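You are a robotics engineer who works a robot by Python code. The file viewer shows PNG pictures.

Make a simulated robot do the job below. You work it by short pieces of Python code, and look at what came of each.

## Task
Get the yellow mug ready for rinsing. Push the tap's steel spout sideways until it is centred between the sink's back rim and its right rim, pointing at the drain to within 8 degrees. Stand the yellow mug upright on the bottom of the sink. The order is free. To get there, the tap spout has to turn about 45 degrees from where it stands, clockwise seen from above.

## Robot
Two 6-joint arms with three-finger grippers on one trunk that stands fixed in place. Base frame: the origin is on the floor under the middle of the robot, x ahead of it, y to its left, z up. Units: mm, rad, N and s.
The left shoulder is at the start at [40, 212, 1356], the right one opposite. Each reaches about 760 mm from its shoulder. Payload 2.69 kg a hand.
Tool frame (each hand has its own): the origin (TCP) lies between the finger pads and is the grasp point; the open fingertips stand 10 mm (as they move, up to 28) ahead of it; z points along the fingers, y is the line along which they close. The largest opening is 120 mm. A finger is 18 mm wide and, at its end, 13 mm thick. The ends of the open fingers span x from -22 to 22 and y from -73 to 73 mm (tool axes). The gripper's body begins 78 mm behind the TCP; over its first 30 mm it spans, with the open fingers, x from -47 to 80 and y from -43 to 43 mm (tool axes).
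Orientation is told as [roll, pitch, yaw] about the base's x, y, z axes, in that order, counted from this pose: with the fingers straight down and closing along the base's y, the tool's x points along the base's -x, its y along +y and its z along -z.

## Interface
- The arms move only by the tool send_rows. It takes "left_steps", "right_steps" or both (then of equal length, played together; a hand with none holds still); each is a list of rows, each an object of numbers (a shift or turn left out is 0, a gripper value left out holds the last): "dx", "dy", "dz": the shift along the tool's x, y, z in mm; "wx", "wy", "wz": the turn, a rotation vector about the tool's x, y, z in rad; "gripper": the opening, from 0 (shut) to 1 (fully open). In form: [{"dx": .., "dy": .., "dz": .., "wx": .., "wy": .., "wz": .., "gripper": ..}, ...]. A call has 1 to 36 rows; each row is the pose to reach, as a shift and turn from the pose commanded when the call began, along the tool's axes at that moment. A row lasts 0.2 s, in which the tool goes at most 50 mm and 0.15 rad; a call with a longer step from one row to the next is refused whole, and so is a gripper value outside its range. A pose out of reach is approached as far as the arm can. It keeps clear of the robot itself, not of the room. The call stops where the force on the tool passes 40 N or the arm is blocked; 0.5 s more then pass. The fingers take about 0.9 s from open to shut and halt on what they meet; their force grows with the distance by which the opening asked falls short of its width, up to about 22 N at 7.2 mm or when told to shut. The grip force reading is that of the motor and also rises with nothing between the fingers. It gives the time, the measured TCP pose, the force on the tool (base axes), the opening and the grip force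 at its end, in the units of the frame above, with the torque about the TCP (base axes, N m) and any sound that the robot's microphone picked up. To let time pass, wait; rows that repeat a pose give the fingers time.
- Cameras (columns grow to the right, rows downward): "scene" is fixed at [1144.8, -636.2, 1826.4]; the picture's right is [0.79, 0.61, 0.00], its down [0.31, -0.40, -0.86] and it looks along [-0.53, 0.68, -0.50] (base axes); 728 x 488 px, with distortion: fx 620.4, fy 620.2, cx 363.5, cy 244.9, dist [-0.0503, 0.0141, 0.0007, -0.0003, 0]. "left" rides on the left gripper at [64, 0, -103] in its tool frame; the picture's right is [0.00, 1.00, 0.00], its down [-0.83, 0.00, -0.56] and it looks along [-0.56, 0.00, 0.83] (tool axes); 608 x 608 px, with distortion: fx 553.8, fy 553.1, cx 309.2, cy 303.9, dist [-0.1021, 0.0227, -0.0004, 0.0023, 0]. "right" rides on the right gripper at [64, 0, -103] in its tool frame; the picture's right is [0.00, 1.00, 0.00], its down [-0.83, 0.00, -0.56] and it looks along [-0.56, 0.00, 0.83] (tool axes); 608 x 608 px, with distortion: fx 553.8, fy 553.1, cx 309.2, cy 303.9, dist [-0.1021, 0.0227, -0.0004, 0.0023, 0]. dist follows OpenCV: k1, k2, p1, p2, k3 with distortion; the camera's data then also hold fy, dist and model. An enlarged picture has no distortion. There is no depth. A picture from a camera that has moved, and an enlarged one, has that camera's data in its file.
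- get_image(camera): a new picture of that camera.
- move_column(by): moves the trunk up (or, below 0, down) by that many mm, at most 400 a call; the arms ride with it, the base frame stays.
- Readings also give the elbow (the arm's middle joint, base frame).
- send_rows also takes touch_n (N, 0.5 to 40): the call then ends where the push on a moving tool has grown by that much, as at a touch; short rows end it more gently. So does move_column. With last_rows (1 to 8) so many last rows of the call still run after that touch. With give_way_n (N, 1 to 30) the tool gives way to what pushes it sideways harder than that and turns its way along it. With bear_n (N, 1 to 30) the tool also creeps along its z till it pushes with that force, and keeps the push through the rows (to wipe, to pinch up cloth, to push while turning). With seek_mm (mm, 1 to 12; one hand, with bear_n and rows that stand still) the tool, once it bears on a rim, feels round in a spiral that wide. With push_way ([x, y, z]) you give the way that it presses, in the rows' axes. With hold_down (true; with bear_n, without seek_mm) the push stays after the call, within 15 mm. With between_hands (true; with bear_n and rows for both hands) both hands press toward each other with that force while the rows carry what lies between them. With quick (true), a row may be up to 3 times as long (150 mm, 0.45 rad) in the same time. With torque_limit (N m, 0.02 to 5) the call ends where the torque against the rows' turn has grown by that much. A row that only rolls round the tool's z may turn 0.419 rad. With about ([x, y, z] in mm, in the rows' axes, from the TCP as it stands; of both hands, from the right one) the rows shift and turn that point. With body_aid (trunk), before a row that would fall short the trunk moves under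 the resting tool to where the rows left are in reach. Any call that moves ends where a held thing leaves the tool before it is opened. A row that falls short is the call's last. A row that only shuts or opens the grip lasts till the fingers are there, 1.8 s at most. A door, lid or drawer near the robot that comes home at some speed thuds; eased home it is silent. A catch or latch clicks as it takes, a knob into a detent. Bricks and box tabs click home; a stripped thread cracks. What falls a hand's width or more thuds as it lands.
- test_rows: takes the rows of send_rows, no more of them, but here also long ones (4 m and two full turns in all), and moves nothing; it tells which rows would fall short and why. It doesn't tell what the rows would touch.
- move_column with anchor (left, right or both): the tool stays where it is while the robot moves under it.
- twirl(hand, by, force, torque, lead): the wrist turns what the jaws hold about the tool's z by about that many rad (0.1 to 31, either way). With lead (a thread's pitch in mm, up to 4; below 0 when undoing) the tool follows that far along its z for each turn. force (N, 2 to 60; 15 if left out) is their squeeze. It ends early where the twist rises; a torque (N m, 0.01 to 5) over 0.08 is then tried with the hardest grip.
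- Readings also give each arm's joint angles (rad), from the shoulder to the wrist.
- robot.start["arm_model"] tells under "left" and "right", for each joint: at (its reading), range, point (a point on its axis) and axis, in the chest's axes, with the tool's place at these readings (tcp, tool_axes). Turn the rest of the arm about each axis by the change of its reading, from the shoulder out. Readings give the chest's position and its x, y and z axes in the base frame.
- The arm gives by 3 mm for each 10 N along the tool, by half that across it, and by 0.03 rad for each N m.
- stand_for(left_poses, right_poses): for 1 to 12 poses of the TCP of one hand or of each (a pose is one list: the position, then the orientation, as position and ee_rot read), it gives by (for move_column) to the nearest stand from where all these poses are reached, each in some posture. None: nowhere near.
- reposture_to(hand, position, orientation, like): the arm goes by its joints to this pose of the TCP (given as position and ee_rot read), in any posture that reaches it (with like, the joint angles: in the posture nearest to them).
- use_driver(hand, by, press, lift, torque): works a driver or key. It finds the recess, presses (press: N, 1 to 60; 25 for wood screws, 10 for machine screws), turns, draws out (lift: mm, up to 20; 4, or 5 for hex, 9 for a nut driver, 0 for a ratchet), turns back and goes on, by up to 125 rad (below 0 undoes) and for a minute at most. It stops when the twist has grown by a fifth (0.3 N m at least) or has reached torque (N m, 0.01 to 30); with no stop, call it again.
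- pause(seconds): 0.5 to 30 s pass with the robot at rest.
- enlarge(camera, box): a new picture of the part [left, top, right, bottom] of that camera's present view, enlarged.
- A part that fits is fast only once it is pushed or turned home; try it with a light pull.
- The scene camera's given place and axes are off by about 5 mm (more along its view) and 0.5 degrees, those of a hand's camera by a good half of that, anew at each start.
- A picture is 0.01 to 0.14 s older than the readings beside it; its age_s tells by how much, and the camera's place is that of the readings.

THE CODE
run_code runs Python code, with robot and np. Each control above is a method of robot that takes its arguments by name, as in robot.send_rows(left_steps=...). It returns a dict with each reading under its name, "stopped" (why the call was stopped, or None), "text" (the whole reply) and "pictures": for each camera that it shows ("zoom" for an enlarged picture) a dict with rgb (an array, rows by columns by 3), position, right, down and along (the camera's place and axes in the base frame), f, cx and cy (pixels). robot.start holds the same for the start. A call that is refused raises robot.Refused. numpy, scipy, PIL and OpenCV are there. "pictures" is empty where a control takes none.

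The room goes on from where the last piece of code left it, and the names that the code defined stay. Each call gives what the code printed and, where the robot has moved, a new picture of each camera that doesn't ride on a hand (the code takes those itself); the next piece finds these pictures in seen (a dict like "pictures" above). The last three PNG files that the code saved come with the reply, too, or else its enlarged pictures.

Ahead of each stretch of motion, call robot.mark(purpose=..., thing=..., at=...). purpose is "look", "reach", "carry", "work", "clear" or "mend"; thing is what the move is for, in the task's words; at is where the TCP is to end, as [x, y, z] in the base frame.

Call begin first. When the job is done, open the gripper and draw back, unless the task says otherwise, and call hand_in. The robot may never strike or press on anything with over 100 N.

Request:
begin()

```text
The code runs in /workdir/runs/start0.
time: 0.0
left_position: [294.3, 418.1, 1332.8]
left_ee_rot: [-0.001, -0.001, -0.002]
left_wrist_force: [0.1, -0.5, -0.4]
left_wrist_torque: [0.01, -0.04, 0.05]
left_finger_gap: 120.1
left_finger_force: 0.0
left_joint angles: [0.072, 2.285, 0.0, 1.772, 2.286, -1.51, 0.15]
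left_elbow: [54.9, 431.7, 1551.4]
right_position: [552.9, -211.2, 1136.8]
right_ee_rot: [0.001, 0.001, -0.001]
right_wrist_force: [-0.6, 0.2, -0.2]
right_wrist_torque: [0.02, -0.05, -0.04]
right_finger_gap: 120.0
right_finger_force: 0.0
right_joint angles: [1.216, 0.0, 0.0, 0.792, 0.0, -2.011, 0.0]
right_elbow: [323.7, -210.8, 1279.4]
trunk travel left (down, up): [-483.0, 15.0]
chest position: [-0.6, 1.2, 1355.3]
chest axes: [[1.0, 0.0, -0.0002], [0.0, 1.0, -0.0002], [0.0002, 0.0002, 1.0]]
at 0 s; pictures: scene
```

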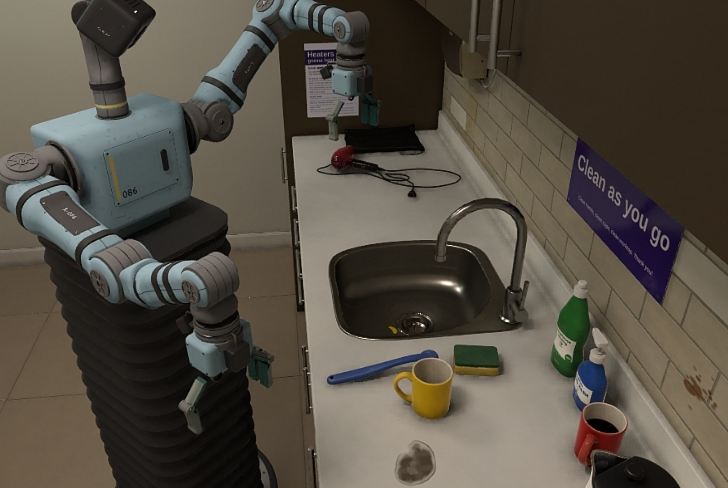

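```python
from PIL import Image
import json
def save(p,name):
    Image.fromarray(np.asarray(p['rgb']).astype(np.uint8)).save(name)
print(robot.start.keys())
print({k:v for k,v in robot.start['pictures']['scene'].items() if k!='rgb'})
print(robot.start['arm_model'])
r=robot.get_image(camera='right'); R0=r['pictures']['right']; save(R0,'r0.png')
print({k:v for k,v in R0.items() if k!='rgb'})
r=robot.get_image(camera='left'); L0=r['pictures']['left']; save(L0,'l0.png')
print({k:v for k,v in L0.items() if k!='rgb'})
r=robot.enlarge(camera='scene',box=[310,180,560,430]); Z0=r['pictures']['zoom']; save(Z0,'z0.png')
print({k:v for k,v in Z0.items() if k!='rgb'}, Z0['rgb'].shape)
```

```text
dict_keys(['stopped', 'text', 'time', 'left_position', 'left_ee_rot', 'left_wrist_force', 'left_wrist_torque', 'left_finger_gap', 'left_finger_force', 'left_joint angles', 'left_elbow', 'right_position', 'right_ee_rot', 'right_wrist_force', 'right_wrist_torque', 'right_finger_gap', 'right_finger_force', 'right_joint angles', 'right_elbow', 'trunk travel left (down, up)', 'chest position', 'chest axes', 'pictures', 'arm_model'])
{'position': array([1144.8, -636.2, 1826.4]), 'right': array([0.7897, 0.6134, 0.    ]), 'down': array([ 0.3082, -0.3967, -0.8647]), 'along': array([-0.5304,  0.6829, -0.5024]), 'f': 620.4, 'cx': 363.5, 'cy': 244.9, 'fy': 620.2, 'dist': array([-0.0503,  0.0141,  0.0007, -0.0003,  0.    ]), 'model': 'radial', 'age_s': 0.049}
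{'left': {'at': [0.07156, 2.28499, 0.0, 1.77221, 2.28656, -1.51041, 0.15097], 'range': [[-1.15192, 2.96706], [-0.40143, 2.56563], [0.0, 0.0], [0.03491, 2.51327], [-2.86234, 2.86234], [-2.00713, 2.00713], [-3.00197, 3.00197]], 'point': [[39.8, 147.2, 0.1], [39.8, 211.8, 0.1], [35.6, 278.3, 57.6], [53.7, 433.3, 193.7], [133.3, 442.3, 207.2], [293.6, 417.7, 197.3], [293.6, 417.7, 142.3]], 'axis': [[0.0, -1.0, -0.0002], [0.9974, 0.0, 0.0716], [0.0, 0.0, 0.0], [0.0541, 0.6551, -0.7536], [-0.9867, 0.1512, 0.0605], [-0.1514, -0.9885, 0.0007], [0.0002, 0.0007, 1.0]], 'slides': [False, False, False, False, False, False, False], 'tcp': [293.5, 417.6, -23.1], 'tool_axes': [[-1.0, 0.0011, 0.0002], [0.0011, 1.0, -0.0007], [-0.0002, -0.0007, -1.0]]}, 'right': {'at': [1.21702, 0.0, 0.0, 0.79238, -0.00017, -2.0101, 0.00017], 'range': [[-1.15192, 2.96706], [-0.40143, 2.56563], [0.0, 0.0], [0.03491, 2.51327], [-2.86234, 2.86234], [-2.00713, 2.00713], [-3.00197, 3.00197]], 'point': [[39.8, -147.6, 0.1], [39.8, -212.3, 0.1], [122.3, -212.3, -30.4], [324.3, -212.3, -75.5], [405.3, -212.3, -68.1], [552.4, -212.3, 0.9], [552.3, -212.3, -54.1]], 'axis': [[0.0, -1.0, -0.0002], [-0.3464, 0.0002, -0.9381], [0.0, 0.0, 0.0], [0.0, -1.0, -0.0002], [0.9053, -0.0001, 0.4248], [0.0, -1.0, -0.0001], [-0.0005, 0.0001, -1.0]], 'slides': [False, False, False, False, False, False, False], 'tcp': [552.3, -212.3, -219.5], 'tool_axes': [[-1.0, 0.0002, 0.0005], [0.0002, 1.0, 0.0001], [-0.0005, 0.0001, -1.0]]}}
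{'position': array([ 488.5, -213. , 1238.6]), 'right': array([-6.e-03,  1.e+00,  7.e-04]), 'down': array([0.8316, 0.0046, 0.5553]), 'along': array([ 0.5553,  0.0039, -0.8316]), 'f': 553.8, 'cx': 309.2, 'cy': 303.9, 'fy': 553.1, 'dist': array([-0.1021,  0.0227, -0.0004,  0.0023,  0.    ]), 'model': 'radial', 'age_s': 0.017}
{'position': array([ 230.3,  419.5, 1435.9]), 'right': array([ 0.0055,  1.    , -0.0017]), 'down': array([ 0.8315, -0.0035,  0.5555]), 'along': array([ 0.5555, -0.0045, -0.8315]), 'f': 553.8, 'cx': 309.2, 'cy': 303.9, 'fy': 553.1, 'dist': array([-0.1021,  0.0227, -0.0004,  0.0023,  0.    ]), 'model': 'radial', 'age_s': 0.032}
{'position': array([1144.8, -636.2, 1826.4]), 'right': array([0.7897, 0.6134, 0.    ]), 'down': array([ 0.3082, -0.3967, -0.8647]), 'along': array([-0.5304,  0.6829, -0.5024]), 'f': 1194.5, 'cx': 224.7, 'cy': 125.6, 'age_s': 0.049} (485, 728, 3)
at 0 s; pictures: r0.png, l0.png, z0.png
```

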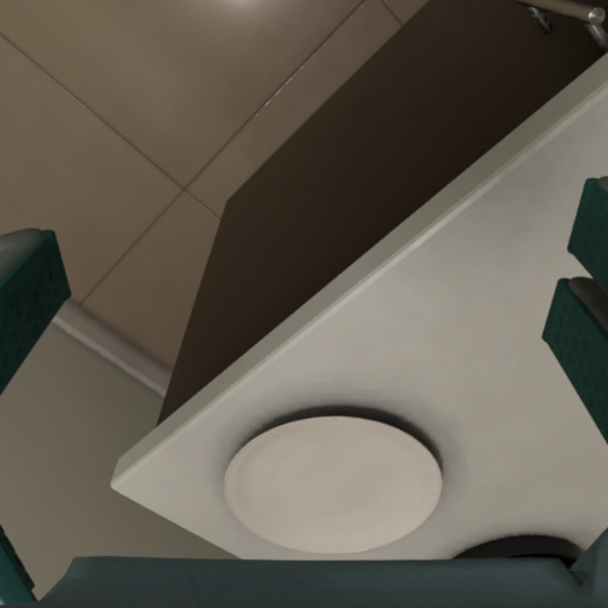

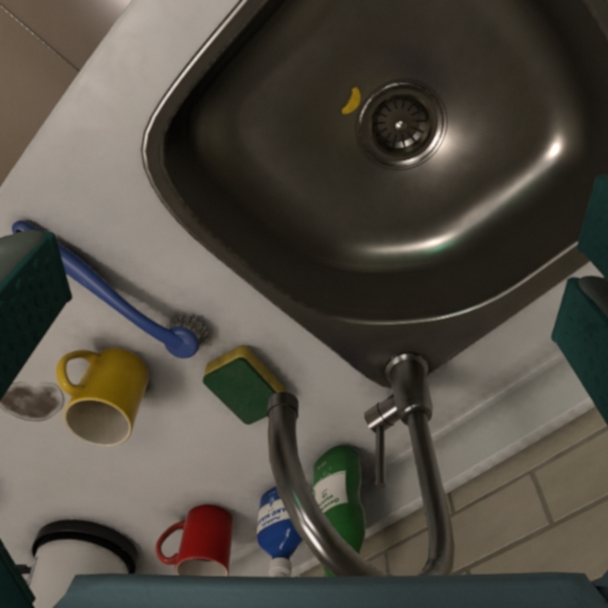

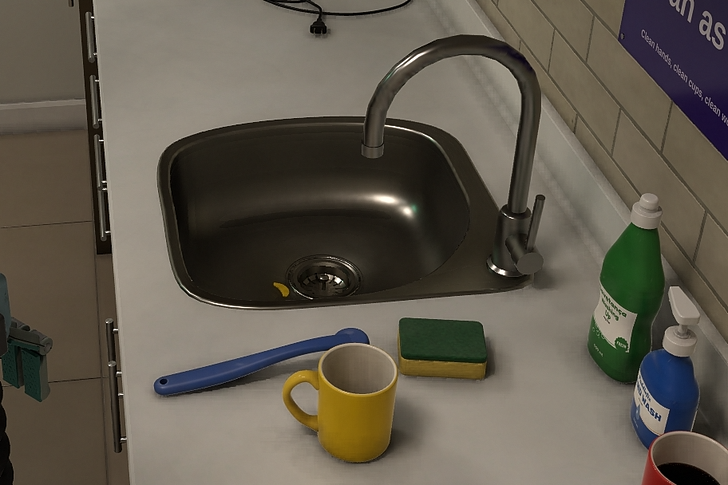

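```python
import cv2
def ray(p,u,v):
    if 'dist' in p and p['dist'] is not None:
        K=np.array([[p['f'],0,p['cx']],[0,p.get('fy',p['f']),p['cy']],[0,0,1]])
        x,y=cv2.undistortPointsIter(np.array([[[u,v]]],float),K,np.array(p['dist'],float),None,None,(3,100,1e-10))[0,0]
    else:
        x=(u-p['cx'])/p['f']; y=(v-p['cy'])/p.get('fy',p['f'])
    d=x*np.array(p['right'])+y*np.array(p['down'])+np.array(p['along'])
    return np.array(p['position'],float), d/np.linalg.norm(d)
def proj(p,P):
    P=np.atleast_2d(P).astype(float)-p['position']
    R=np.array([p['right'],p['down'],p['along']])
    c=P@R.T
    x=c[:,0]/c[:,2]; y=c[:,1]/c[:,2]
    if 'dist' in p and p['dist'] is not None:
        k1,k2,p1,p2,k3=p['dist']; r2=x*x+y*y; s=1+k1*r2+k2*r2*r2+k3*r2**3
        x,y=x*s+2*p1*x*y+p2*(r2+2*x*x), y*s+p1*(r2+2*y*y)+2*p2*x*y
    return np.stack([x*p['f']+p['cx'],y*p.get('fy',p['f'])+p['cy']],1)
def tri(*obs):
    A=np.zeros((3,3));b=np.zeros(3);rs=[]
    for p,u,v in obs:
        o,d=ray(p,u,v);M=np.eye(3)-np.outer(d,d);A+=M;b+=M@o;rs.append((o,M))
    X=np.linalg.solve(A,b)
    return X,[round(float(np.linalg.norm(M@(X-o))),1) for o,M in rs]
def onz(p,u,v,z):
    o,d=ray(p,u,v);return o+d*(z-o[2])/d[2]
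def zoom(cam,box,name):
    z=robot.enlarge(camera=cam,box=box)['pictures']['zoom'];save(z,name);print(name,z['rgb'].shape,z['f'],z['cx'],z['cy']);return z
np.set_printoptions(precision=3,suppress=True)
S0=robot.start['pictures']['scene']
Zs_mug=zoom('scene',[365,345,485,425],'a.png')
Zl_mug=zoom('left',[40,330,170,460],'b.png')
Zs_tap=zoom('scene',[380,190,590,340],'c.png')
```

```text
a.png (485, 728, 3) 3723.6 -7.4 -601.7
b.png (608, 608, 3) 2424.5 1222.5 -108.5
c.png (485, 728, 3) 1991.9 -29.0 177.8
at 0 s; pictures: a.png, b.png, c.png
```

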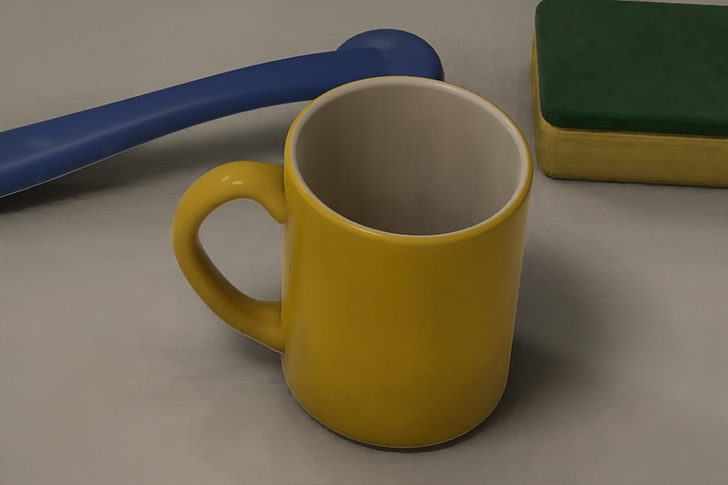

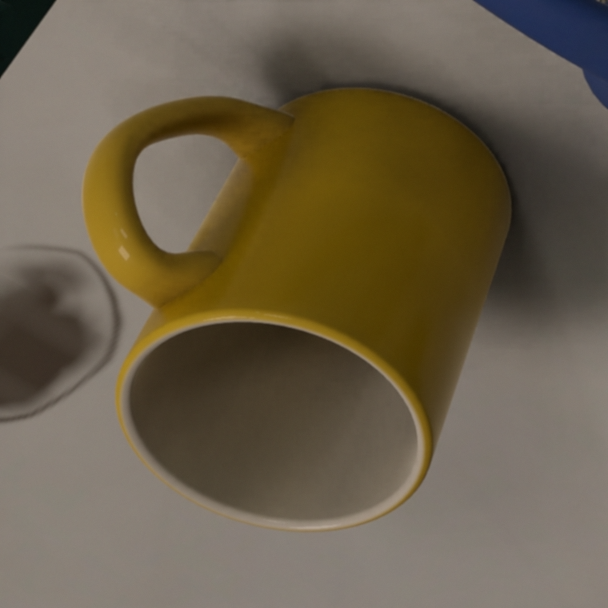

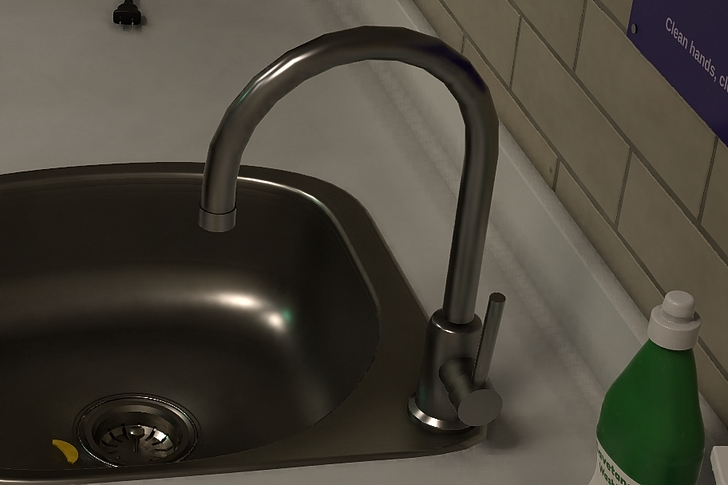

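```python
Zl_tap=zoom('left',[240,340,480,580],'a.png')
Zl_dr=zoom('left',[330,60,460,190],'b.png')
Zs_dr=zoom('scene',[365,280,485,360],'c.png')
```

```text
a.png (608, 608, 3) 1347.4 176.6 -88.2
b.png (608, 608, 3) 2476.0 -87.9 1119.9
c.png (485, 728, 3) 3746.7 -8.9 -212.1
at 0 s; pictures: a.png, b.png, c.png
```

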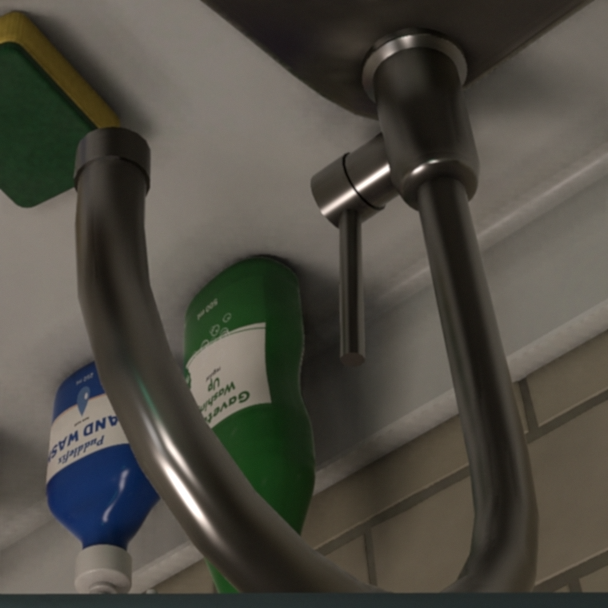

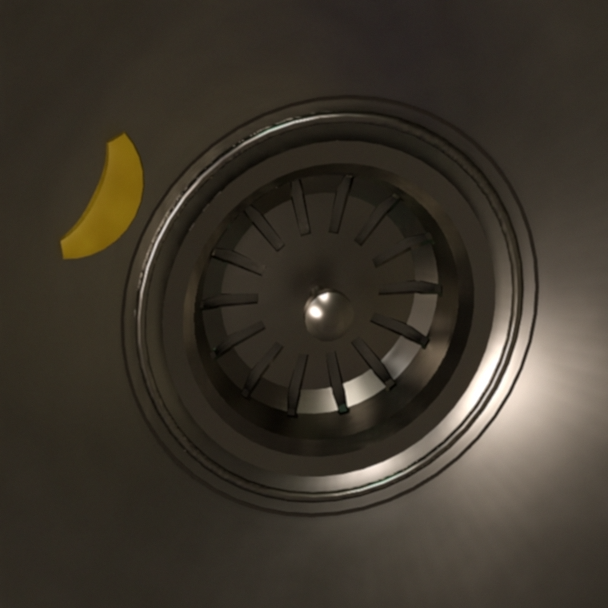

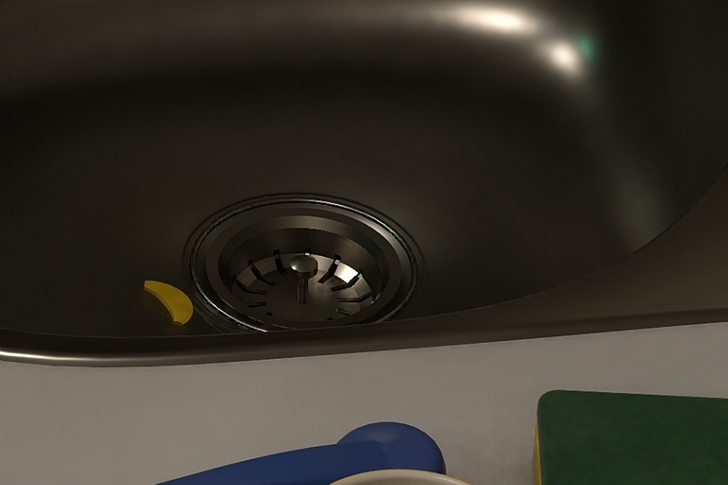

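```python
print('drain knob',tri((Zl_dr,329,315),(Zs_dr,303,264)))
print('drain ring centre',tri((Zl_dr,330,305),(Zs_dr,304,267)))
print('peel a',tri((Zl_dr,116,137),(Zs_dr,145,285)))
print('peel b',tri((Zl_dr,62,250),(Zs_dr,179,323)))
print('mug rim c',tri((Zl_mug,273,421),(Zs_mug,409,158)))
print('lever top',tri((Zl_tap,352,359),(Zs_tap,497,297)))
print('spout tip',tri((Zl_tap,113,152),(Zs_tap,217,224)))
print('base',tri((Zl_tap,414,71),(Zs_tap,444,408)))
print('body top',tri((Zl_tap,440,187),(Zs_tap,457,320)))
print('sponge corner',tri((L0,204,380),(Z0,400,358)))
```

```text
drain knob (array([417.263, 528.091, 781.178]), [2.6, 2.6])
drain ring centre (array([416.223, 529.266, 777.947]), [3.4, 3.4])
peel a (array([371.576, 469.794, 783.673]), [1.7, 1.7])
peel b (array([399.244, 457.134, 783.298]), [1.8, 1.8])
mug rim c (array([ 682.727,  177.228, 1000.988]), [2.0, 2.0])
lever top (array([ 723.327,  495.896, 1057.206]), [4.8, 4.8])
spout tip (array([ 554.236,  397.807, 1102.322]), [3.4, 3.4])
base (array([679.427, 539.563, 916.207]), [5.0, 5.0])
body top (array([679.835, 539.648, 996.516]), [4.8, 4.8])
sponge corner (array([674.036, 288.835, 935.411]), [0.6, 0.6])
at 0 s; pictures: none, as the robot has not moved
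```

```python
def topdown(p,z,x0=150,x1=950,y0=0,y1=800,s=1.0):
    # image: up = +x, left = +y
    H=int((x1-x0)*s);W=int((y1-y0)*s)
    xs=x1-(np.arange(H)+.5)/s; ys=y1-(np.arange(W)+.5)/s
    X,Y=np.meshgrid(xs,ys,indexing='ij')
    uv=proj(p,np.stack([X.ravel(),Y.ravel(),np.full(X.size,z)],1)).reshape(H,W,2).astype(np.float32)
    im=cv2.remap(np.asarray(p['rgb']).astype(np.uint8),uv[...,0],uv[...,1],cv2.INTER_CUBIC)
    im=(255*(im/255.)**0.7).astype(np.uint8)
    for x in range(int(np.ceil(x0/100)*100),x1,100):
        r=int((x1-x)*s);cv2.line(im,(0,r),(W,r),(0,160,255),1);cv2.putText(im,str(x),(2,r-2),0,.4,(0,255,255))
    for y in range(int(np.ceil(y0/100)*100),y1,100):
        c=int((y1-y)*s);cv2.line(im,(c,0),(c,H),(0,160,255),1);cv2.putText(im,str(y),(c+2,12),0,.4,(0,255,255))
    return im
Image.fromarray(topdown(L0,912)).save('a.png')
Image.fromarray(topdown(S0,912)).save('b.png')
Zg=zoom('scene',[280,0,520,160],'c.png')
```

```text
c.png (485, 728, 3) 1849.5 253.4 738.7
at 0 s; pictures: a.png, b.png, c.png
```

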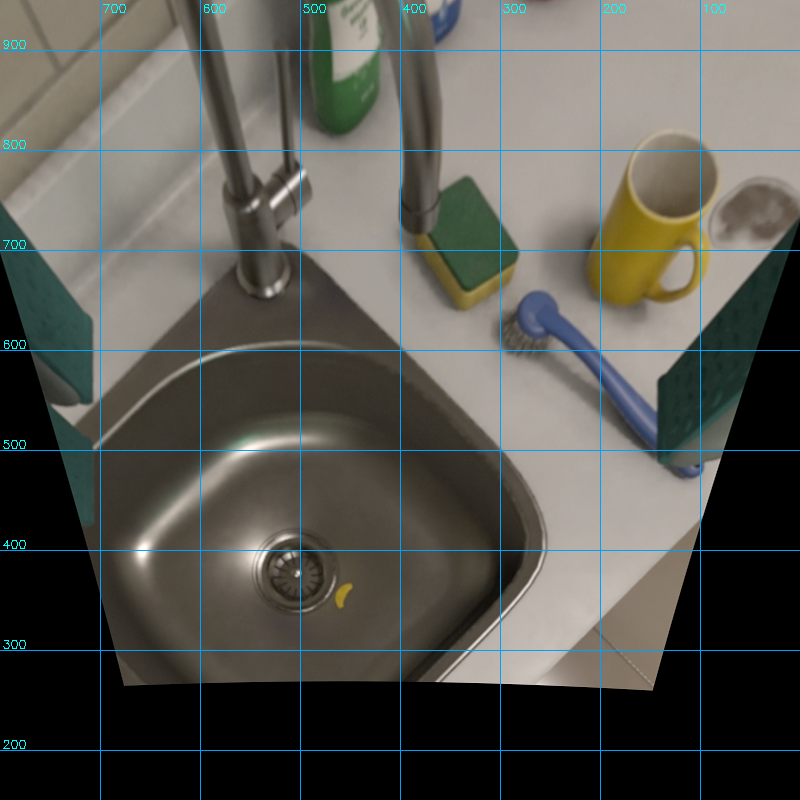

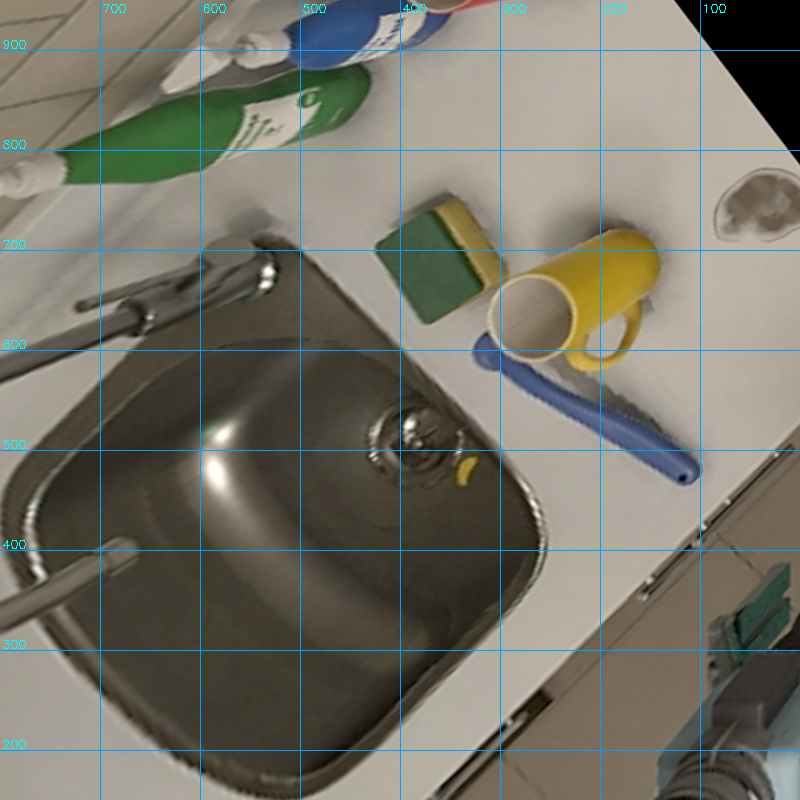

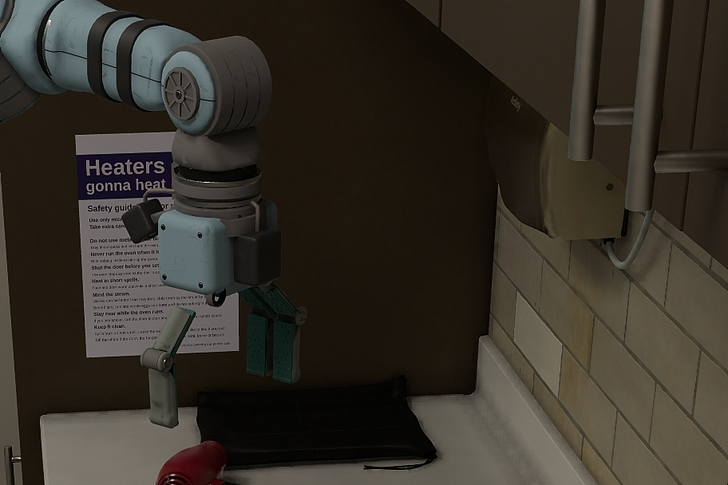

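```python
Zl_s=robot.enlarge(camera='left',box=[140,0,608,400])['pictures']['zoom']
Zs_s=robot.enlarge(camera='scene',box=[322,222,512,348])['pictures']['zoom']
def enh(im,lo=10,hi=130,g=0.8):
    return (255*np.clip((im.astype(float)-lo)/(hi-lo),0,1)**g).astype(np.uint8)
q=dict(Zl_s);q['rgb']=enh(Zl_s['rgb'],g=1.3)
Image.fromarray(topdown(q,782,200,700,250,750,1.6)).save('a.png')
q=dict(Zs_s);q['rgb']=enh(Zs_s['rgb'],5,90,g=1.3)
Image.fromarray(topdown(q,782,150,650,350,850,1.6)).save('b.png')
Image.fromarray(enh(Zs_s['rgb'],5,100)).save('c.png')
```

```text
at 0 s; pictures: a.png, b.png, c.png
```

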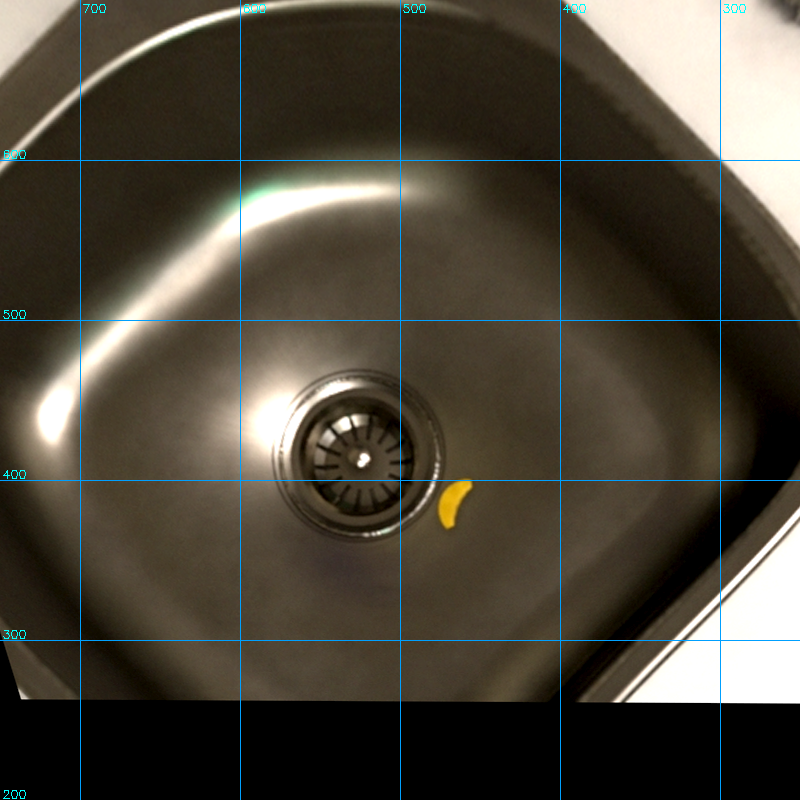

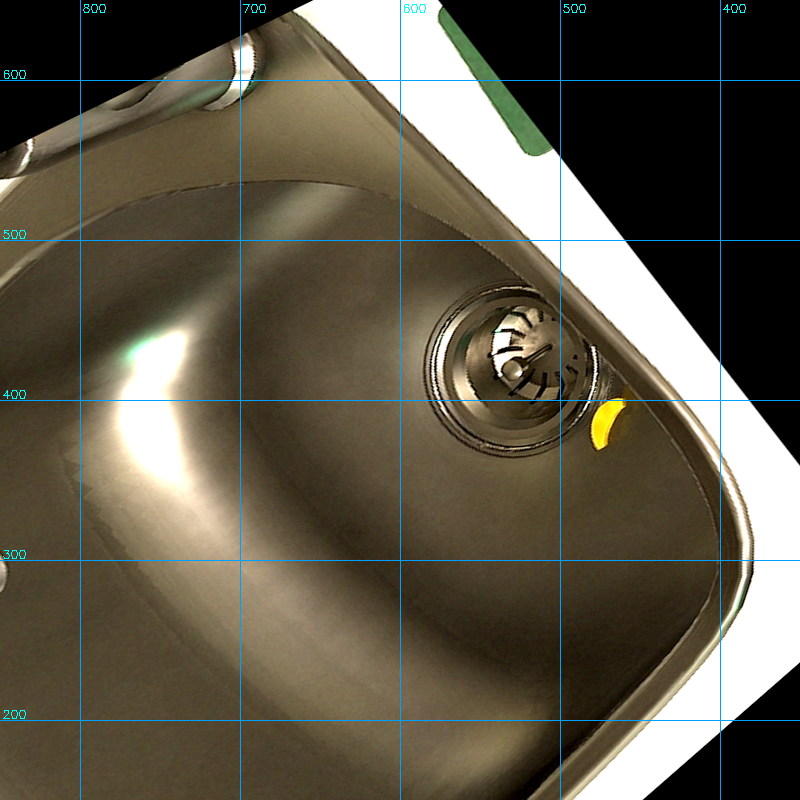

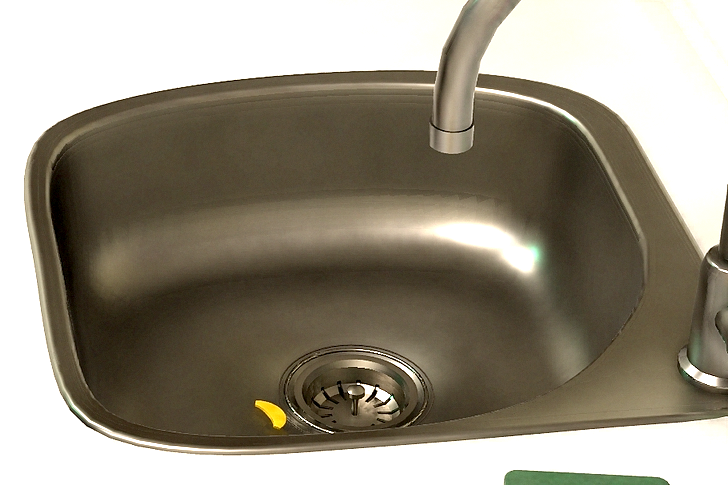

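```python
from scipy.spatial.transform import Rotation as Rot, Slerp
from scipy.optimize import least_squares
AM=robot.start['arm_model']['left']
def fk(q,chest=np.array([-0.6,1.2,1355.3])):
    R=np.eye(3);t=np.zeros(3);pts=[]
    for i in range(7):
        a=np.array(AM['axis'][i]);p=np.array(AM['point'][i]);pts.append(R@p+t+chest)
        if np.linalg.norm(a)<.1: continue
        Ri=Rot.from_rotvec(a/np.linalg.norm(a)*(q[i]-AM['at'][i])).as_matrix()
        t=t+R@(p-Ri@p);R=R@Ri
    return R@np.array(AM['tcp'])+t+chest,R@np.array(AM['tool_axes']).T,np.array(pts)
R00=np.diag([-1.,1,-1])
def Rof(rpy): return Rot.from_euler('xyz',rpy).as_matrix()@R00
def rpy(R): return Rot.from_matrix(R@R00.T).as_euler('xyz')
def ori(psi,th): return Rof([0,-np.radians(th),np.radians(psi)])
rng=np.array(AM['range']);idx=[0,1,3,4,5,6]
def ik(P,R,q0,cz=1355.3):
    ch=np.array([-0.6,1.2,cz])
    def f(x):
        q=np.zeros(7);q[idx]=x;p,Rr,_=fk(q,ch)
        return np.r_[p-P,200*Rot.from_matrix(Rr@R.T).as_rotvec()]
    s=least_squares(f,np.clip(np.array(q0)[idx],rng[idx,0]+1e-4,rng[idx,1]-1e-4),bounds=(rng[idx,0],rng[idx,1]))
    q=np.zeros(7);q[idx]=s.x;return q,np.linalg.norm(s.fun)
def allik(P,R,cz=1355.3,n=14):
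    out=[];rs=np.random.RandomState(0)
    for k in range(n):
        q,e=ik(np.array(P,float),R,rs.uniform(rng[:,0],rng[:,1]),cz)
        if e<.5 and not any(np.abs(q-o).max()<.05 for o in out): out.append(q)
    return out
print(ori(0,40))
# mug rim fit
ps=[(284,155),(298,113),(335,87),(400,76),(460,88),(510,118),(533,165),(520,208),(480,233),(420,243),(360,233),(310,204)]
pl=[(115,400),(128,357),(170,322),(240,309),(310,320),(380,356),(420,405),(432,450),(415,495),(370,522),(310,532),(240,521),(170,487),(130,445)]
for z in (995,1000,1005):
  for p,pp in ((Zs_mug,ps),(Zl_mug,pl)):
    X=np.array([onz(p,u,v,z) for u,v in pp])[:,:2]
    s=least_squares(lambda c:np.linalg.norm(X-c[:2],axis=1)-c[2],[680,177,40]);print(z,s.x,s.fun.std())
print('handle outer',tri((Zs_mug,172,235),(Zl_mug,84,195)))
for z in (905,910,915): print(z,onz(Zs_mug,395,448,z),onz(Zl_mug,430,103,z))
```

```text
[[-0.766  0.     0.643]
 [ 0.     1.     0.   ]
 [-0.643  0.    -0.766]]
995 [680.019 185.21   40.723] 0.33118827549402496
995 [688.327 173.099  39.991] 0.3354572117892198
1000 [682.814 180.27   40.478] 0.32919652497987767
1000 [683.133 175.893  39.538] 0.33165297940331323
1005 [685.609 175.33   40.233] 0.3272047744657185
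1005 [677.938 178.687  39.084] 0.3278487470173952
handle outer (array([627.89 , 129.468, 972.868]), [2.4, 2.4])
905 [702.506 150.841 905.   ] [655.189 194.464 905.   ]
910 [704.906 146.57  910.   ] [651.188 196.584 910.   ]
915 [707.306 142.299 915.   ] [647.186 198.703 915.   ]
at 0 s; pictures: none, as the robot has not moved
```

```python
for name,P,R in [('prepush',[570,355,1125],ori(35,50)),('prepush',[570,355,1125],ori(48,45)),('endpush',[495,505,1125],ori(5,50)),('mug',[683,177,978],ori(5,45)),('mug',[683,177,978],ori(5,40)),('mugup',[660,200,1060],ori(5,40)),('sink',[452,424,855],ori(5,40))]:
    for cz in (1355.3,1270):
        print(name,cz)
        for q in allik(P,R,cz,10): print('   ',q,'elbow',fk(q,np.array([0,0,cz]))[2][3].round())
print(robot.stand_for(left_poses=[[683,177,978,*rpy(ori(5,40))],[452,424,855,*rpy(ori(5,40))],[570,355,1125,*rpy(ori(40,45))]])['text'])
```

```text
prepush 1355.3
    [ 0.62   0.149  0.     1.643 -0.308 -1.502  0.469] elbow [ 231.  255. 1136.]
prepush 1270
    [ 0.81   0.156  0.     1.699 -0.303 -1.726  0.369] elbow [ 269.  257. 1091.]
prepush 1355.3
    [ 0.747  0.076  0.     1.468 -0.479 -1.613  0.631] elbow [ 259.  234. 1160.]
prepush 1270
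    [ 0.928  0.078  0.     1.508 -0.494 -1.802  0.514] elbow [ 290.  235. 1117.]
endpush 1355.3
    [ 0.176  1.109  0.     1.618 -2.151  0.904 -2.979] elbow [  90.  474. 1232.]
    [ 0.176  1.11   0.     1.618  0.99  -0.904  0.163] elbow [  90.  474. 1232.]
endpush 1270
    [-0.383  1.93   0.     1.674 -1.73   0.325 -2.561] elbow [ 104.  486. 1355.]
    [ 0.358  1.212  0.     1.674  1.086 -1.106  0.199] elbow [ 102.  486. 1183.]
    [ 0.359  1.211  0.     1.674 -2.056  1.106 -2.943] elbow [ 102.  486. 1183.]
mug 1355.3
mug 1270
    [ 0.925 -0.105  0.     0.831 -0.199 -0.983  0.188] elbow [ 289.  181. 1117.]
mug 1355.3
mug 1270
    [ 1.02  -0.098  0.     0.689 -0.175 -1.023  0.19 ] elbow [ 303.  183. 1141.]
mugup 1355.3
    [ 0.876 -0.056  0.     0.975 -0.122 -1.158  0.126] elbow [ 283.  195. 1189.]
mugup 1270
    [ 0.988 -0.06   0.     1.111 -0.115 -1.406  0.103] elbow [ 299.  194. 1132.]
sink 1355.3
    [ 0.094  0.509  0.     1.192 -2.512  0.641  2.979] elbow [  91.  355. 1103.]
    [ 0.094  0.509  0.     1.192  0.63  -0.642 -0.162] elbow [  91.  355. 1103.]
sink 1270
    [ 0.02   0.668  0.     1.572  0.596 -0.897  0.113] elbow [  72.  393. 1041.]
by: -200.0
at 0 s; pictures: scene
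```

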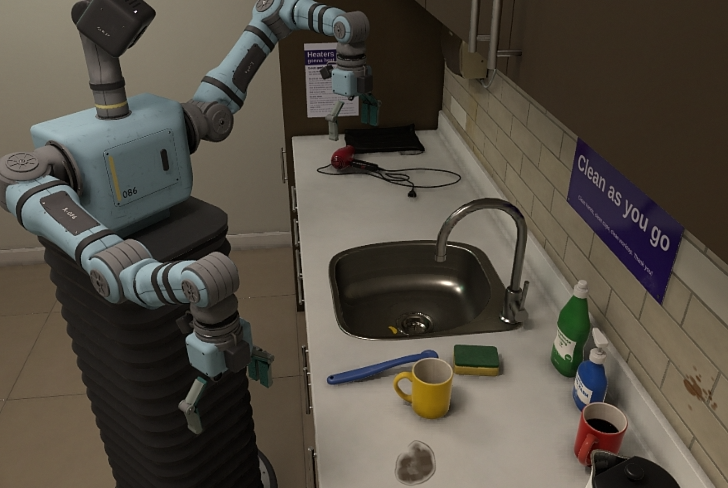

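```python
AX=np.array([679.,536.]); DR=np.array([415.,526.])
def spout(ang,Rr=187,ztip=1098,zc=1130):
    d=np.array([np.cos(np.radians(ang)),np.sin(np.radians(ang))]);pts=[]
    for z in np.linspace(912,zc,16): pts.append([*AX,z])
    for a in np.linspace(0,np.pi,24): pts.append([*(AX+d*Rr/2*(1-np.cos(a))),zc+Rr/2*np.sin(a)])
    for z in np.linspace(zc,ztip,4): pts.append([*(AX+d*Rr),z])
    return np.array(pts)
def overlay(p,sets,name):
    im=np.ascontiguousarray(p['rgb']).astype(np.uint8).copy()
    for P,c in sets:
        for u,v in proj(p,P):
            if abs(u)<5000 and abs(v)<5000: cv2.circle(im,(int(round(u)),int(round(v))),2,c,-1)
    Image.fromarray(im).save(name)
overlay(Zs_tap,[(spout(228.5),(255,0,0))],'a.png');overlay(Zl_tap,[(spout(228.5),(255,0,0))],'b.png')
q0=np.array(AM['at'])
for cz in (1265,):
  for P,R in [([545,325,1135],ori(25,50)),([500,300,1150],ori(25,50))]:
    q1,e=ik(np.array(P,float),R,[.8,.15,0,1.7,-.3,-1.7,.4],cz);print(P,q1,e)
    for s in np.linspace(0,1,11):
        p,Rr,pts=fk(q0+(q1-q0)*s,np.array([0,0,cz]))
        print('  ',p.round(),Rr[:,2].round(2),'wrist',pts[5].round(),'d spout',np.linalg.norm(spout(228.5)-p,axis=1).min().round())
def row(P0,R0_,P,R,g=None):
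    d=R0_.T@(np.array(P,float)-P0);w=Rot.from_matrix(R0_.T@R).as_rotvec()
    r=dict(dx=d[0],dy=d[1],dz=d[2],wx=w[0],wy=w[1],wz=w[2]);r={k:float(v) for k,v in r.items()}
    if g is not None:r['gripper']=float(g)
    return r
P0=np.array(robot.start['left_position']);Rs=Rof(robot.start['left_ee_rot'])
print(robot.test_rows(left_steps=[row(P0,Rs,[545,325,1225],ori(25,50))])['text'])
```

```text
[545, 325, 1135] [ 0.766  0.17   0.     1.91  -0.166 -1.852  0.255] 3.281660688686482e-13
   [ 294.  418. 1242.] [-0. -0. -1.] wrist [ 294.  418. 1462.] d spout 277.0
   [ 301.  456. 1211.] [ 0.07  0.04 -1.  ] wrist [ 286.  448. 1431.] d spout 268.0
   [ 318.  483. 1178.] [ 0.15  0.07 -0.99] wrist [ 285.  467. 1396.] d spout 255.0
   [ 343.  498. 1146.] [ 0.24  0.11 -0.96] wrist [ 290.  474. 1359.] d spout 236.0
   [ 374.  501. 1119.] [ 0.33  0.14 -0.93] wrist [ 301.  469. 1324.] d spout 209.0
   [ 410.  492. 1098.] [ 0.42  0.18 -0.89] wrist [ 317.  453. 1294.] d spout 174.0
   [ 447.  473. 1087.] [ 0.5   0.21 -0.84] wrist [ 336.  427. 1272.] d spout 133.0
   [ 482.  445. 1086.] [ 0.58  0.24 -0.78] wrist [ 356.  392. 1258.] d spout 88.0
   [ 512.  409. 1094.] [ 0.63  0.27 -0.73] wrist [ 373.  349. 1255.] d spout 45.0
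   [ 534.  368. 1111.] [ 0.67  0.3  -0.68] wrist [ 386.  302. 1261.] d spout 35.0
   [ 546.  324. 1135.] [ 0.69  0.32 -0.64] wrist [ 393.  252. 1277.] d spout 73.0
[500, 300, 1150] [ 0.728  0.071  0.     2.135 -0.296 -2.007  0.166] 4.515060241958501
   [ 294.  418. 1242.] [-0. -0. -1.] wrist [ 294.  418. 1462.] d spout 277.0
   [ 296.  454. 1205.] [ 0.04  0.04 -1.  ] wrist [ 287.  444. 1425.] d spout 272.0
   [ 310.  477. 1167.] [ 0.11  0.09 -0.99] wrist [ 286.  458. 1386.] d spout 260.0
   [ 334.  487. 1133.] [ 0.2   0.13 -0.97] wrist [ 291.  458. 1347.] d spout 239.0
   [ 366.  484. 1106.] [ 0.3   0.17 -0.94] wrist [ 300.  446. 1313.] d spout 208.0
   [ 402.  470. 1089.] [ 0.4   0.21 -0.89] wrist [ 313.  424. 1285.] d spout 170.0
   [ 438.  446. 1084.] [ 0.5   0.24 -0.83] wrist [ 327.  393. 1267.] d spout 128.0
   [ 469.  414. 1089.] [ 0.59  0.27 -0.76] wrist [ 339.  355. 1258.] d spout 89.0
   [ 491.  378. 1104.] [ 0.65  0.3  -0.7 ] wrist [ 348.  313. 1259.] d spout 67.0
   [ 503.  339. 1125.] [ 0.69  0.32 -0.65] wrist [ 351.  269. 1269.] d spout 78.0
   [ 503.  298. 1148.] [ 0.7   0.33 -0.63] wrist [ 348.  225. 1287.] d spout 112.0
left hand would fall short: row 1 (row 1: joint 2 at its end (1 is at the shoulder); short by 124.0 mm and 0.419 rad; another posture of the arm reaches the last pose; with body_aid the robot looks for a place from which the rows are in reach)
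at 0 s; pictures: scene, a.png, b.png
```

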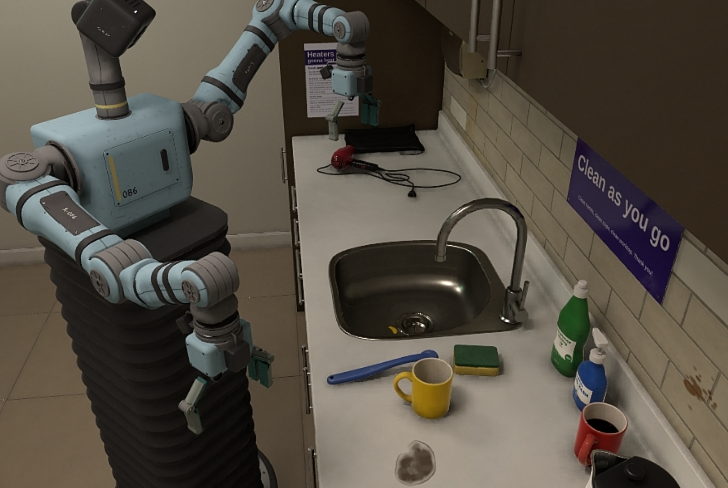

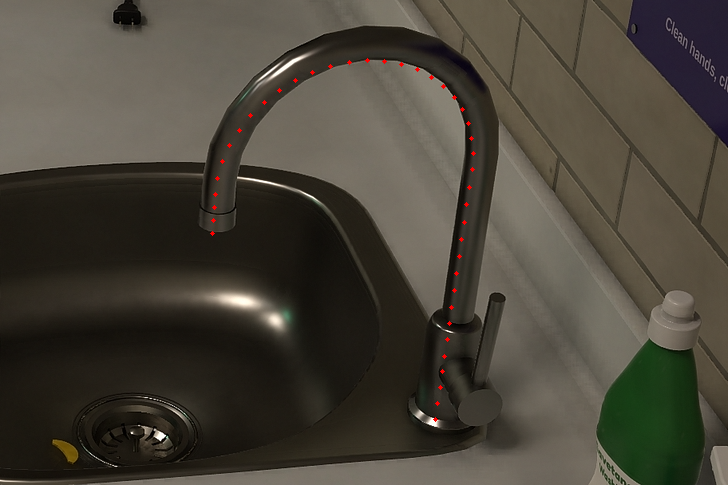

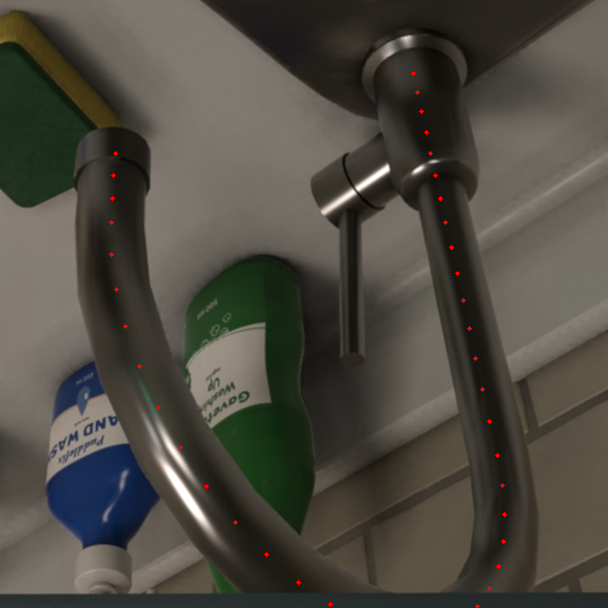

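```python
def spout(ang,Rr=187,ztip=1100,zc=1139):
    d=np.array([np.cos(np.radians(ang)),np.sin(np.radians(ang))]);pts=[]
    for z in np.linspace(912,zc,16): pts.append([*AX,z])
    for a in np.linspace(0,np.pi,40): pts.append([*(AX+d*Rr/2*(1-np.cos(a))),zc+Rr/2*np.sin(a)])
    for z in np.linspace(zc,ztip,8): pts.append([*(AX+d*Rr),z])
    return np.array(pts)
def gpts(gap):
    h=gap/2;tip=10 if gap>110 else 26;P=[]
    for z in np.linspace(tip,tip-45,5):
        for y in (h,h+13):
            P+= [[x,y,z] for x in (-22,0,22)]+[[x,-y,z] for x in (-9,9)]
    for s in np.linspace(0,1,5):
        y=(h+22)*(1-s)+43*s;z=(tip-45)*(1-s)-78*s
        P+= [[x,y,z] for x in (-22,0,22)]+[[x,-y,z] for x in (-9,9)]
    for z in (-78,-108,-140):
        P+=[[x,y,z] for x in (-47,0,40,80) for y in (-43,0,43)]
    return np.array(P,float)
from scipy.spatial.distance import cdist
def clear(p,R,gap,S): return cdist(gpts(gap)@R.T+p,S).min()-12
S=spout(228.5)
for cz,dz in ((1265,0),(1355,90)):
  for P,ps_,th in [([500,270,1100],20,50),([520,250,1100],15,50),([480,280,1080],20,45),([470,270,1100],20,50),([540,230,1110],10,50),([500,250,1110],15,55),([500,270,1060],20,50),([480,260,1110],15,60)]:
    P=np.array(P,float)+[0,0,dz]
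    q1,e=ik(P,ori(ps_,th),[.8,.15,0,1.7,-.3,-1.7,.4],cz)
    path=[fk(q0+(q1-q0)*s,np.array([0,0,cz])) for s in np.linspace(0,1,30)]
    print(cz,P,ps_,th,q1.round(2),round(e,1),'clear',round(min(clear(p,R,120,S) for p,R,_ in path)),'zmin',round(min(p[2] for p,_,_ in path)))
```

```text
1265 [ 500.  270. 1100.] 20 50 [ 0.57 -0.    0.    2.16 -0.28 -1.88  0.14] 0.0 clear 38 zmin 1046
1265 [ 520.  250. 1100.] 15 50 [ 0.6  -0.03  0.    2.09 -0.24 -1.83  0.1 ] 0.0 clear 23 zmin 1043
1265 [ 480.  280. 1080.] 20 45 [ 0.54  0.08  0.    2.19 -0.18 -1.97  0.2 ] 0.0 clear 61 zmin 1040
1265 [ 470.  270. 1100.] 20 50 [ 0.52 -0.01  0.    2.3  -0.29 -1.96  0.11] 0.0 clear 58 zmin 1044
1265 [ 540.  230. 1110.] 10 50 [ 0.66 -0.06  0.    2.01 -0.19 -1.8   0.06] 0.0 clear 13 zmin 1046
1265 [ 500.  250. 1110.] 15 55 [ 0.53 -0.06  0.    2.23 -0.27 -1.8   0.06] 0.0 clear 32 zmin 1042
1265 [ 500.  270. 1060.] 20 50 [ 0.45 -0.    0.    2.14 -0.27 -1.74  0.18] 0.0 clear 57 zmin 1019
1265 [ 480.  260. 1110.] 15 60 [ 0.41 -0.02  0.    2.35 -0.24 -1.73  0.08] 0.0 clear 46 zmin 1037
1355 [ 500.  270. 1190.] 20 50 [ 0.57 -0.    0.    2.16 -0.28 -1.88  0.14] 0.0 clear 39 zmin 1136
1355 [ 520.  250. 1190.] 15 50 [ 0.6  -0.03  0.    2.09 -0.24 -1.83  0.1 ] 0.0 clear 21 zmin 1133
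1355 [ 480.  280. 1170.] 20 45 [ 0.54  0.08  0.    2.19 -0.18 -1.97  0.2 ] 0.0 clear 57 zmin 1130
1355 [ 470.  270. 1190.] 20 50 [ 0.52 -0.01  0.    2.3  -0.29 -1.96  0.11] 0.0 clear 59 zmin 1134
1355 [ 540.  230. 1200.] 10 50 [ 0.66 -0.06  0.    2.01 -0.19 -1.8   0.06] 0.0 clear 7 zmin 1136
1355 [ 500.  250. 1200.] 15 55 [ 0.53 -0.06  0.    2.23 -0.27 -1.8   0.06] 0.0 clear 34 zmin 1132
1355 [ 500.  270. 1150.] 20 50 [ 0.45 -0.    0.    2.14 -0.27 -1.74  0.18] 0.0 clear 38 zmin 1109
1355 [ 480.  260. 1200.] 15 60 [ 0.41 -0.02  0.    2.35 -0.24 -1.73  0.08] 0.0 clear 47 zmin 1127
at 0 s; pictures: none, as the robot has not moved
```

```python
P=np.array([477,280,1162.]);R=ori(22,46)
q1,e=ik(P,R,[.5,.1,0,2.1,-.2,-1.9,.2],1355.3)
path=[fk(q0+(q1-q0)*s) for s in np.linspace(0,1,30)]
c=min(clear(p,R_,120,S) for p,R_,_ in path);print(q1,e,c)
assert e<1 and c>50
robot.mark(purpose='reach',thing="tap's steel spout",at=[567,360,1124])
r=robot.reposture_to(hand='left',position=P.tolist(),orientation=rpy(R).tolist(),like=q1.tolist())
print(r['text']);last=r
L1=robot.get_image(camera='left')['pictures']['left']
overlay(L1,[(spout(228.5),(255,0,0))],'a.png')
```

```text
[ 0.496  0.043  0.     2.205 -0.247 -1.929  0.197] 3.70825416733782e-13 58.95772621544053
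Traceback (most recent call last):
  File "code11", line 8, in <module>
    r=robot.reposture_to(hand='left',position=P.tolist(),orientation=rpy(R).tolist(),like=q1.tolist())
Refused: it found no way there; nothing moved
at 0 s; pictures: scene
```

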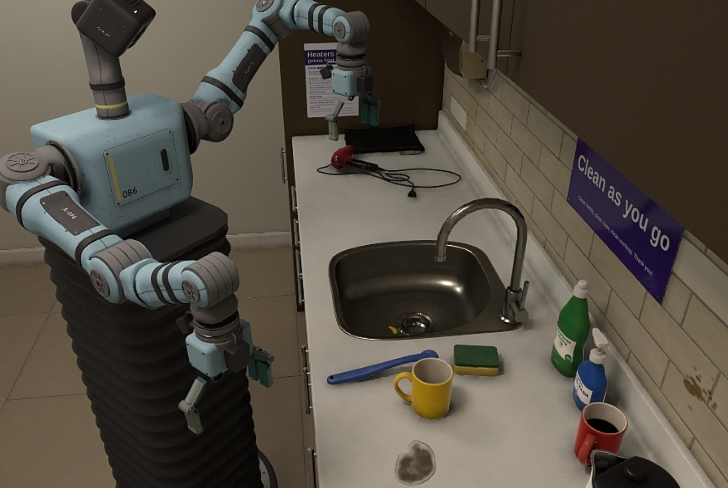

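```python
def linedev(path):
    a,b=path[0][0],path[-1][0];u=(b-a)/np.linalg.norm(b-a)
    return max(np.linalg.norm((p-a)-u*np.clip((p-a)@u,0,np.linalg.norm(b-a))) for p,_,_ in path)
for P,ps_,th in [([477,280,1162],22,46),([470,300,1125],22,48),([460,320,1125],22,48),([450,320,1125],22,50),([480,300,1110],22,45),([440,340,1125],22,48)]:
    P=np.array(P,float)
    q1,e=ik(P,ori(ps_,th),[.5,.1,0,2.1,-.2,-1.9,.2])
    path=[fk(q0+(q1-q0)*s) for s in np.linspace(0,1,21)]
    print(P,ps_,th,q1.round(2),round(e,1),'clear',round(min(clear(p,R,120,S) for p,R,_ in path)),'zmin',round(min(p[2] for p,_,_ in path)),'dev',round(linedev(path)))
    print('   ',robot.test_rows(left_steps=[row(P0,Rs,p,R) for p,R,_ in path[1:]])['text'])
```

```text
[ 477.  280. 1162.] 22 46 [ 0.5   0.04  0.    2.21 -0.25 -1.93  0.2 ] 0.0 clear 59 zmin 1123 dev 149
    left hand would fall short: row 6 (row 6: the arm can't take that pose from this posture; short by 12.0 mm and 0.017 rad; another posture of the arm reaches the last pose; with body_aid the robot looks for a place from which the rows are in reach)
[ 470.  300. 1125.] 22 48 [ 0.34  0.15  0.    2.21 -0.15 -1.76  0.3 ] 0.0 clear 69 zmin 1099 dev 134
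    left hand would fall short: row 6 (row 6: the arm can't take that pose from this posture; short by 9.0 mm and 0.017 rad; another posture of the arm reaches the last pose; with body_aid the robot looks for a place from which the rows are in reach)
[ 460.  320. 1125.] 22 48 [ 0.3   0.28  0.    2.24 -0.04 -1.77  0.39] 0.0 clear 82 zmin 1104 dev 123
    every row is in reach
[ 450.  320. 1125.] 22 50 [ 0.25  0.29  0.    2.3  -0.05 -1.74  0.4 ] 0.0 clear 89 zmin 1101 dev 121
    every row is in reach
[ 480.  300. 1110.] 22 45 [ 0.36  0.15  0.    2.13 -0.13 -1.75  0.31] 0.0 clear 62 zmin 1091 dev 135
    left hand would fall short: row 7 (row 7: the arm can't take that pose from this posture; short by 23.0 mm and 0.052 rad; another posture of the arm reaches the last pose; with body_aid the robot looks for a place from which the rows are in reach)
[ 440.  340. 1125.] 22 48 [ 0.23  0.44  0.    2.31  0.1  -1.76  0.52] 0.0 clear 104 zmin 1108 dev 111
    every row is in reach
at 0 s; pictures: scene
```

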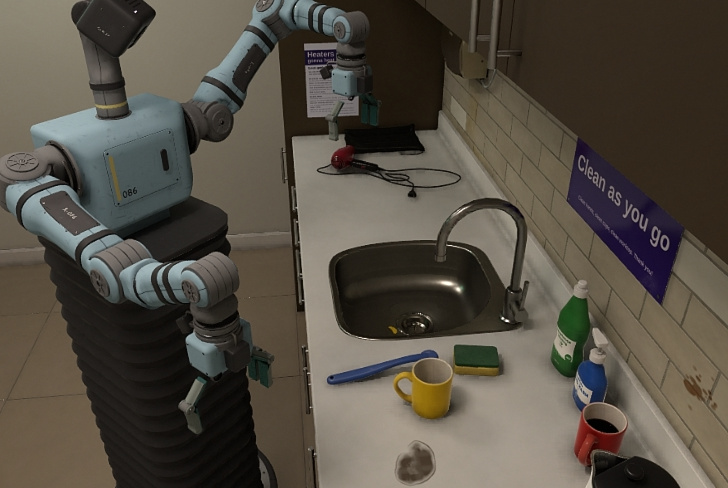

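```python
P=np.array([460,320,1125.]);R=ori(22,48)
q1,e=ik(P,R,[.5,.1,0,2.1,-.2,-1.9,.2],1355.3)
robot.mark(purpose='reach',thing="tap's steel spout",at=[567,360,1124])
r=robot.reposture_to(hand='left',position=P.tolist(),orientation=rpy(R).tolist(),like=q1.tolist())
print(r['text']);last=r
L1=robot.get_image(camera='left')['pictures']['left']
overlay(L1,[(spout(228.5),(255,0,0))],'a.png')
```

```text
time: 3.0
left_position: [460.1, 320.3, 1124.8]
left_ee_rot: [0.0, -0.833, 0.385]
left_wrist_force: [0.1, -0.1, 0.4]
left_wrist_torque: [0.0, 0.03, 0.02]
left_finger_gap: 120.1
left_finger_force: 0.0
left_joint angles: [0.302, 0.286, 0.0, 2.243, -0.028, -1.77, 0.396]
left_elbow: [150.7, 296.9, 1095.8]
right_position: [553.1, -211.4, 1136.5]
right_ee_rot: [0.001, 0.001, -0.001]
right_wrist_force: [-0.3, -0.1, 0.0]
right_wrist_torque: [0.02, -0.02, 0.01]
right_finger_gap: 120.0
right_finger_force: 0.1
right_joint angles: [1.218, 0.0, 0.0, 0.789, -0.002, -2.007, 0.0]
right_elbow: [323.7, -210.8, 1279.4]
trunk travel left (down, up): [-483.0, 15.0]
chest position: [-0.5, 0.7, 1355.4]
chest axes: [[1.0, 0.0, -0.0002], [0.0, 1.0, 0.0002], [0.0002, -0.0002, 1.0]]
at 3 s; pictures: scene, a.png
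```

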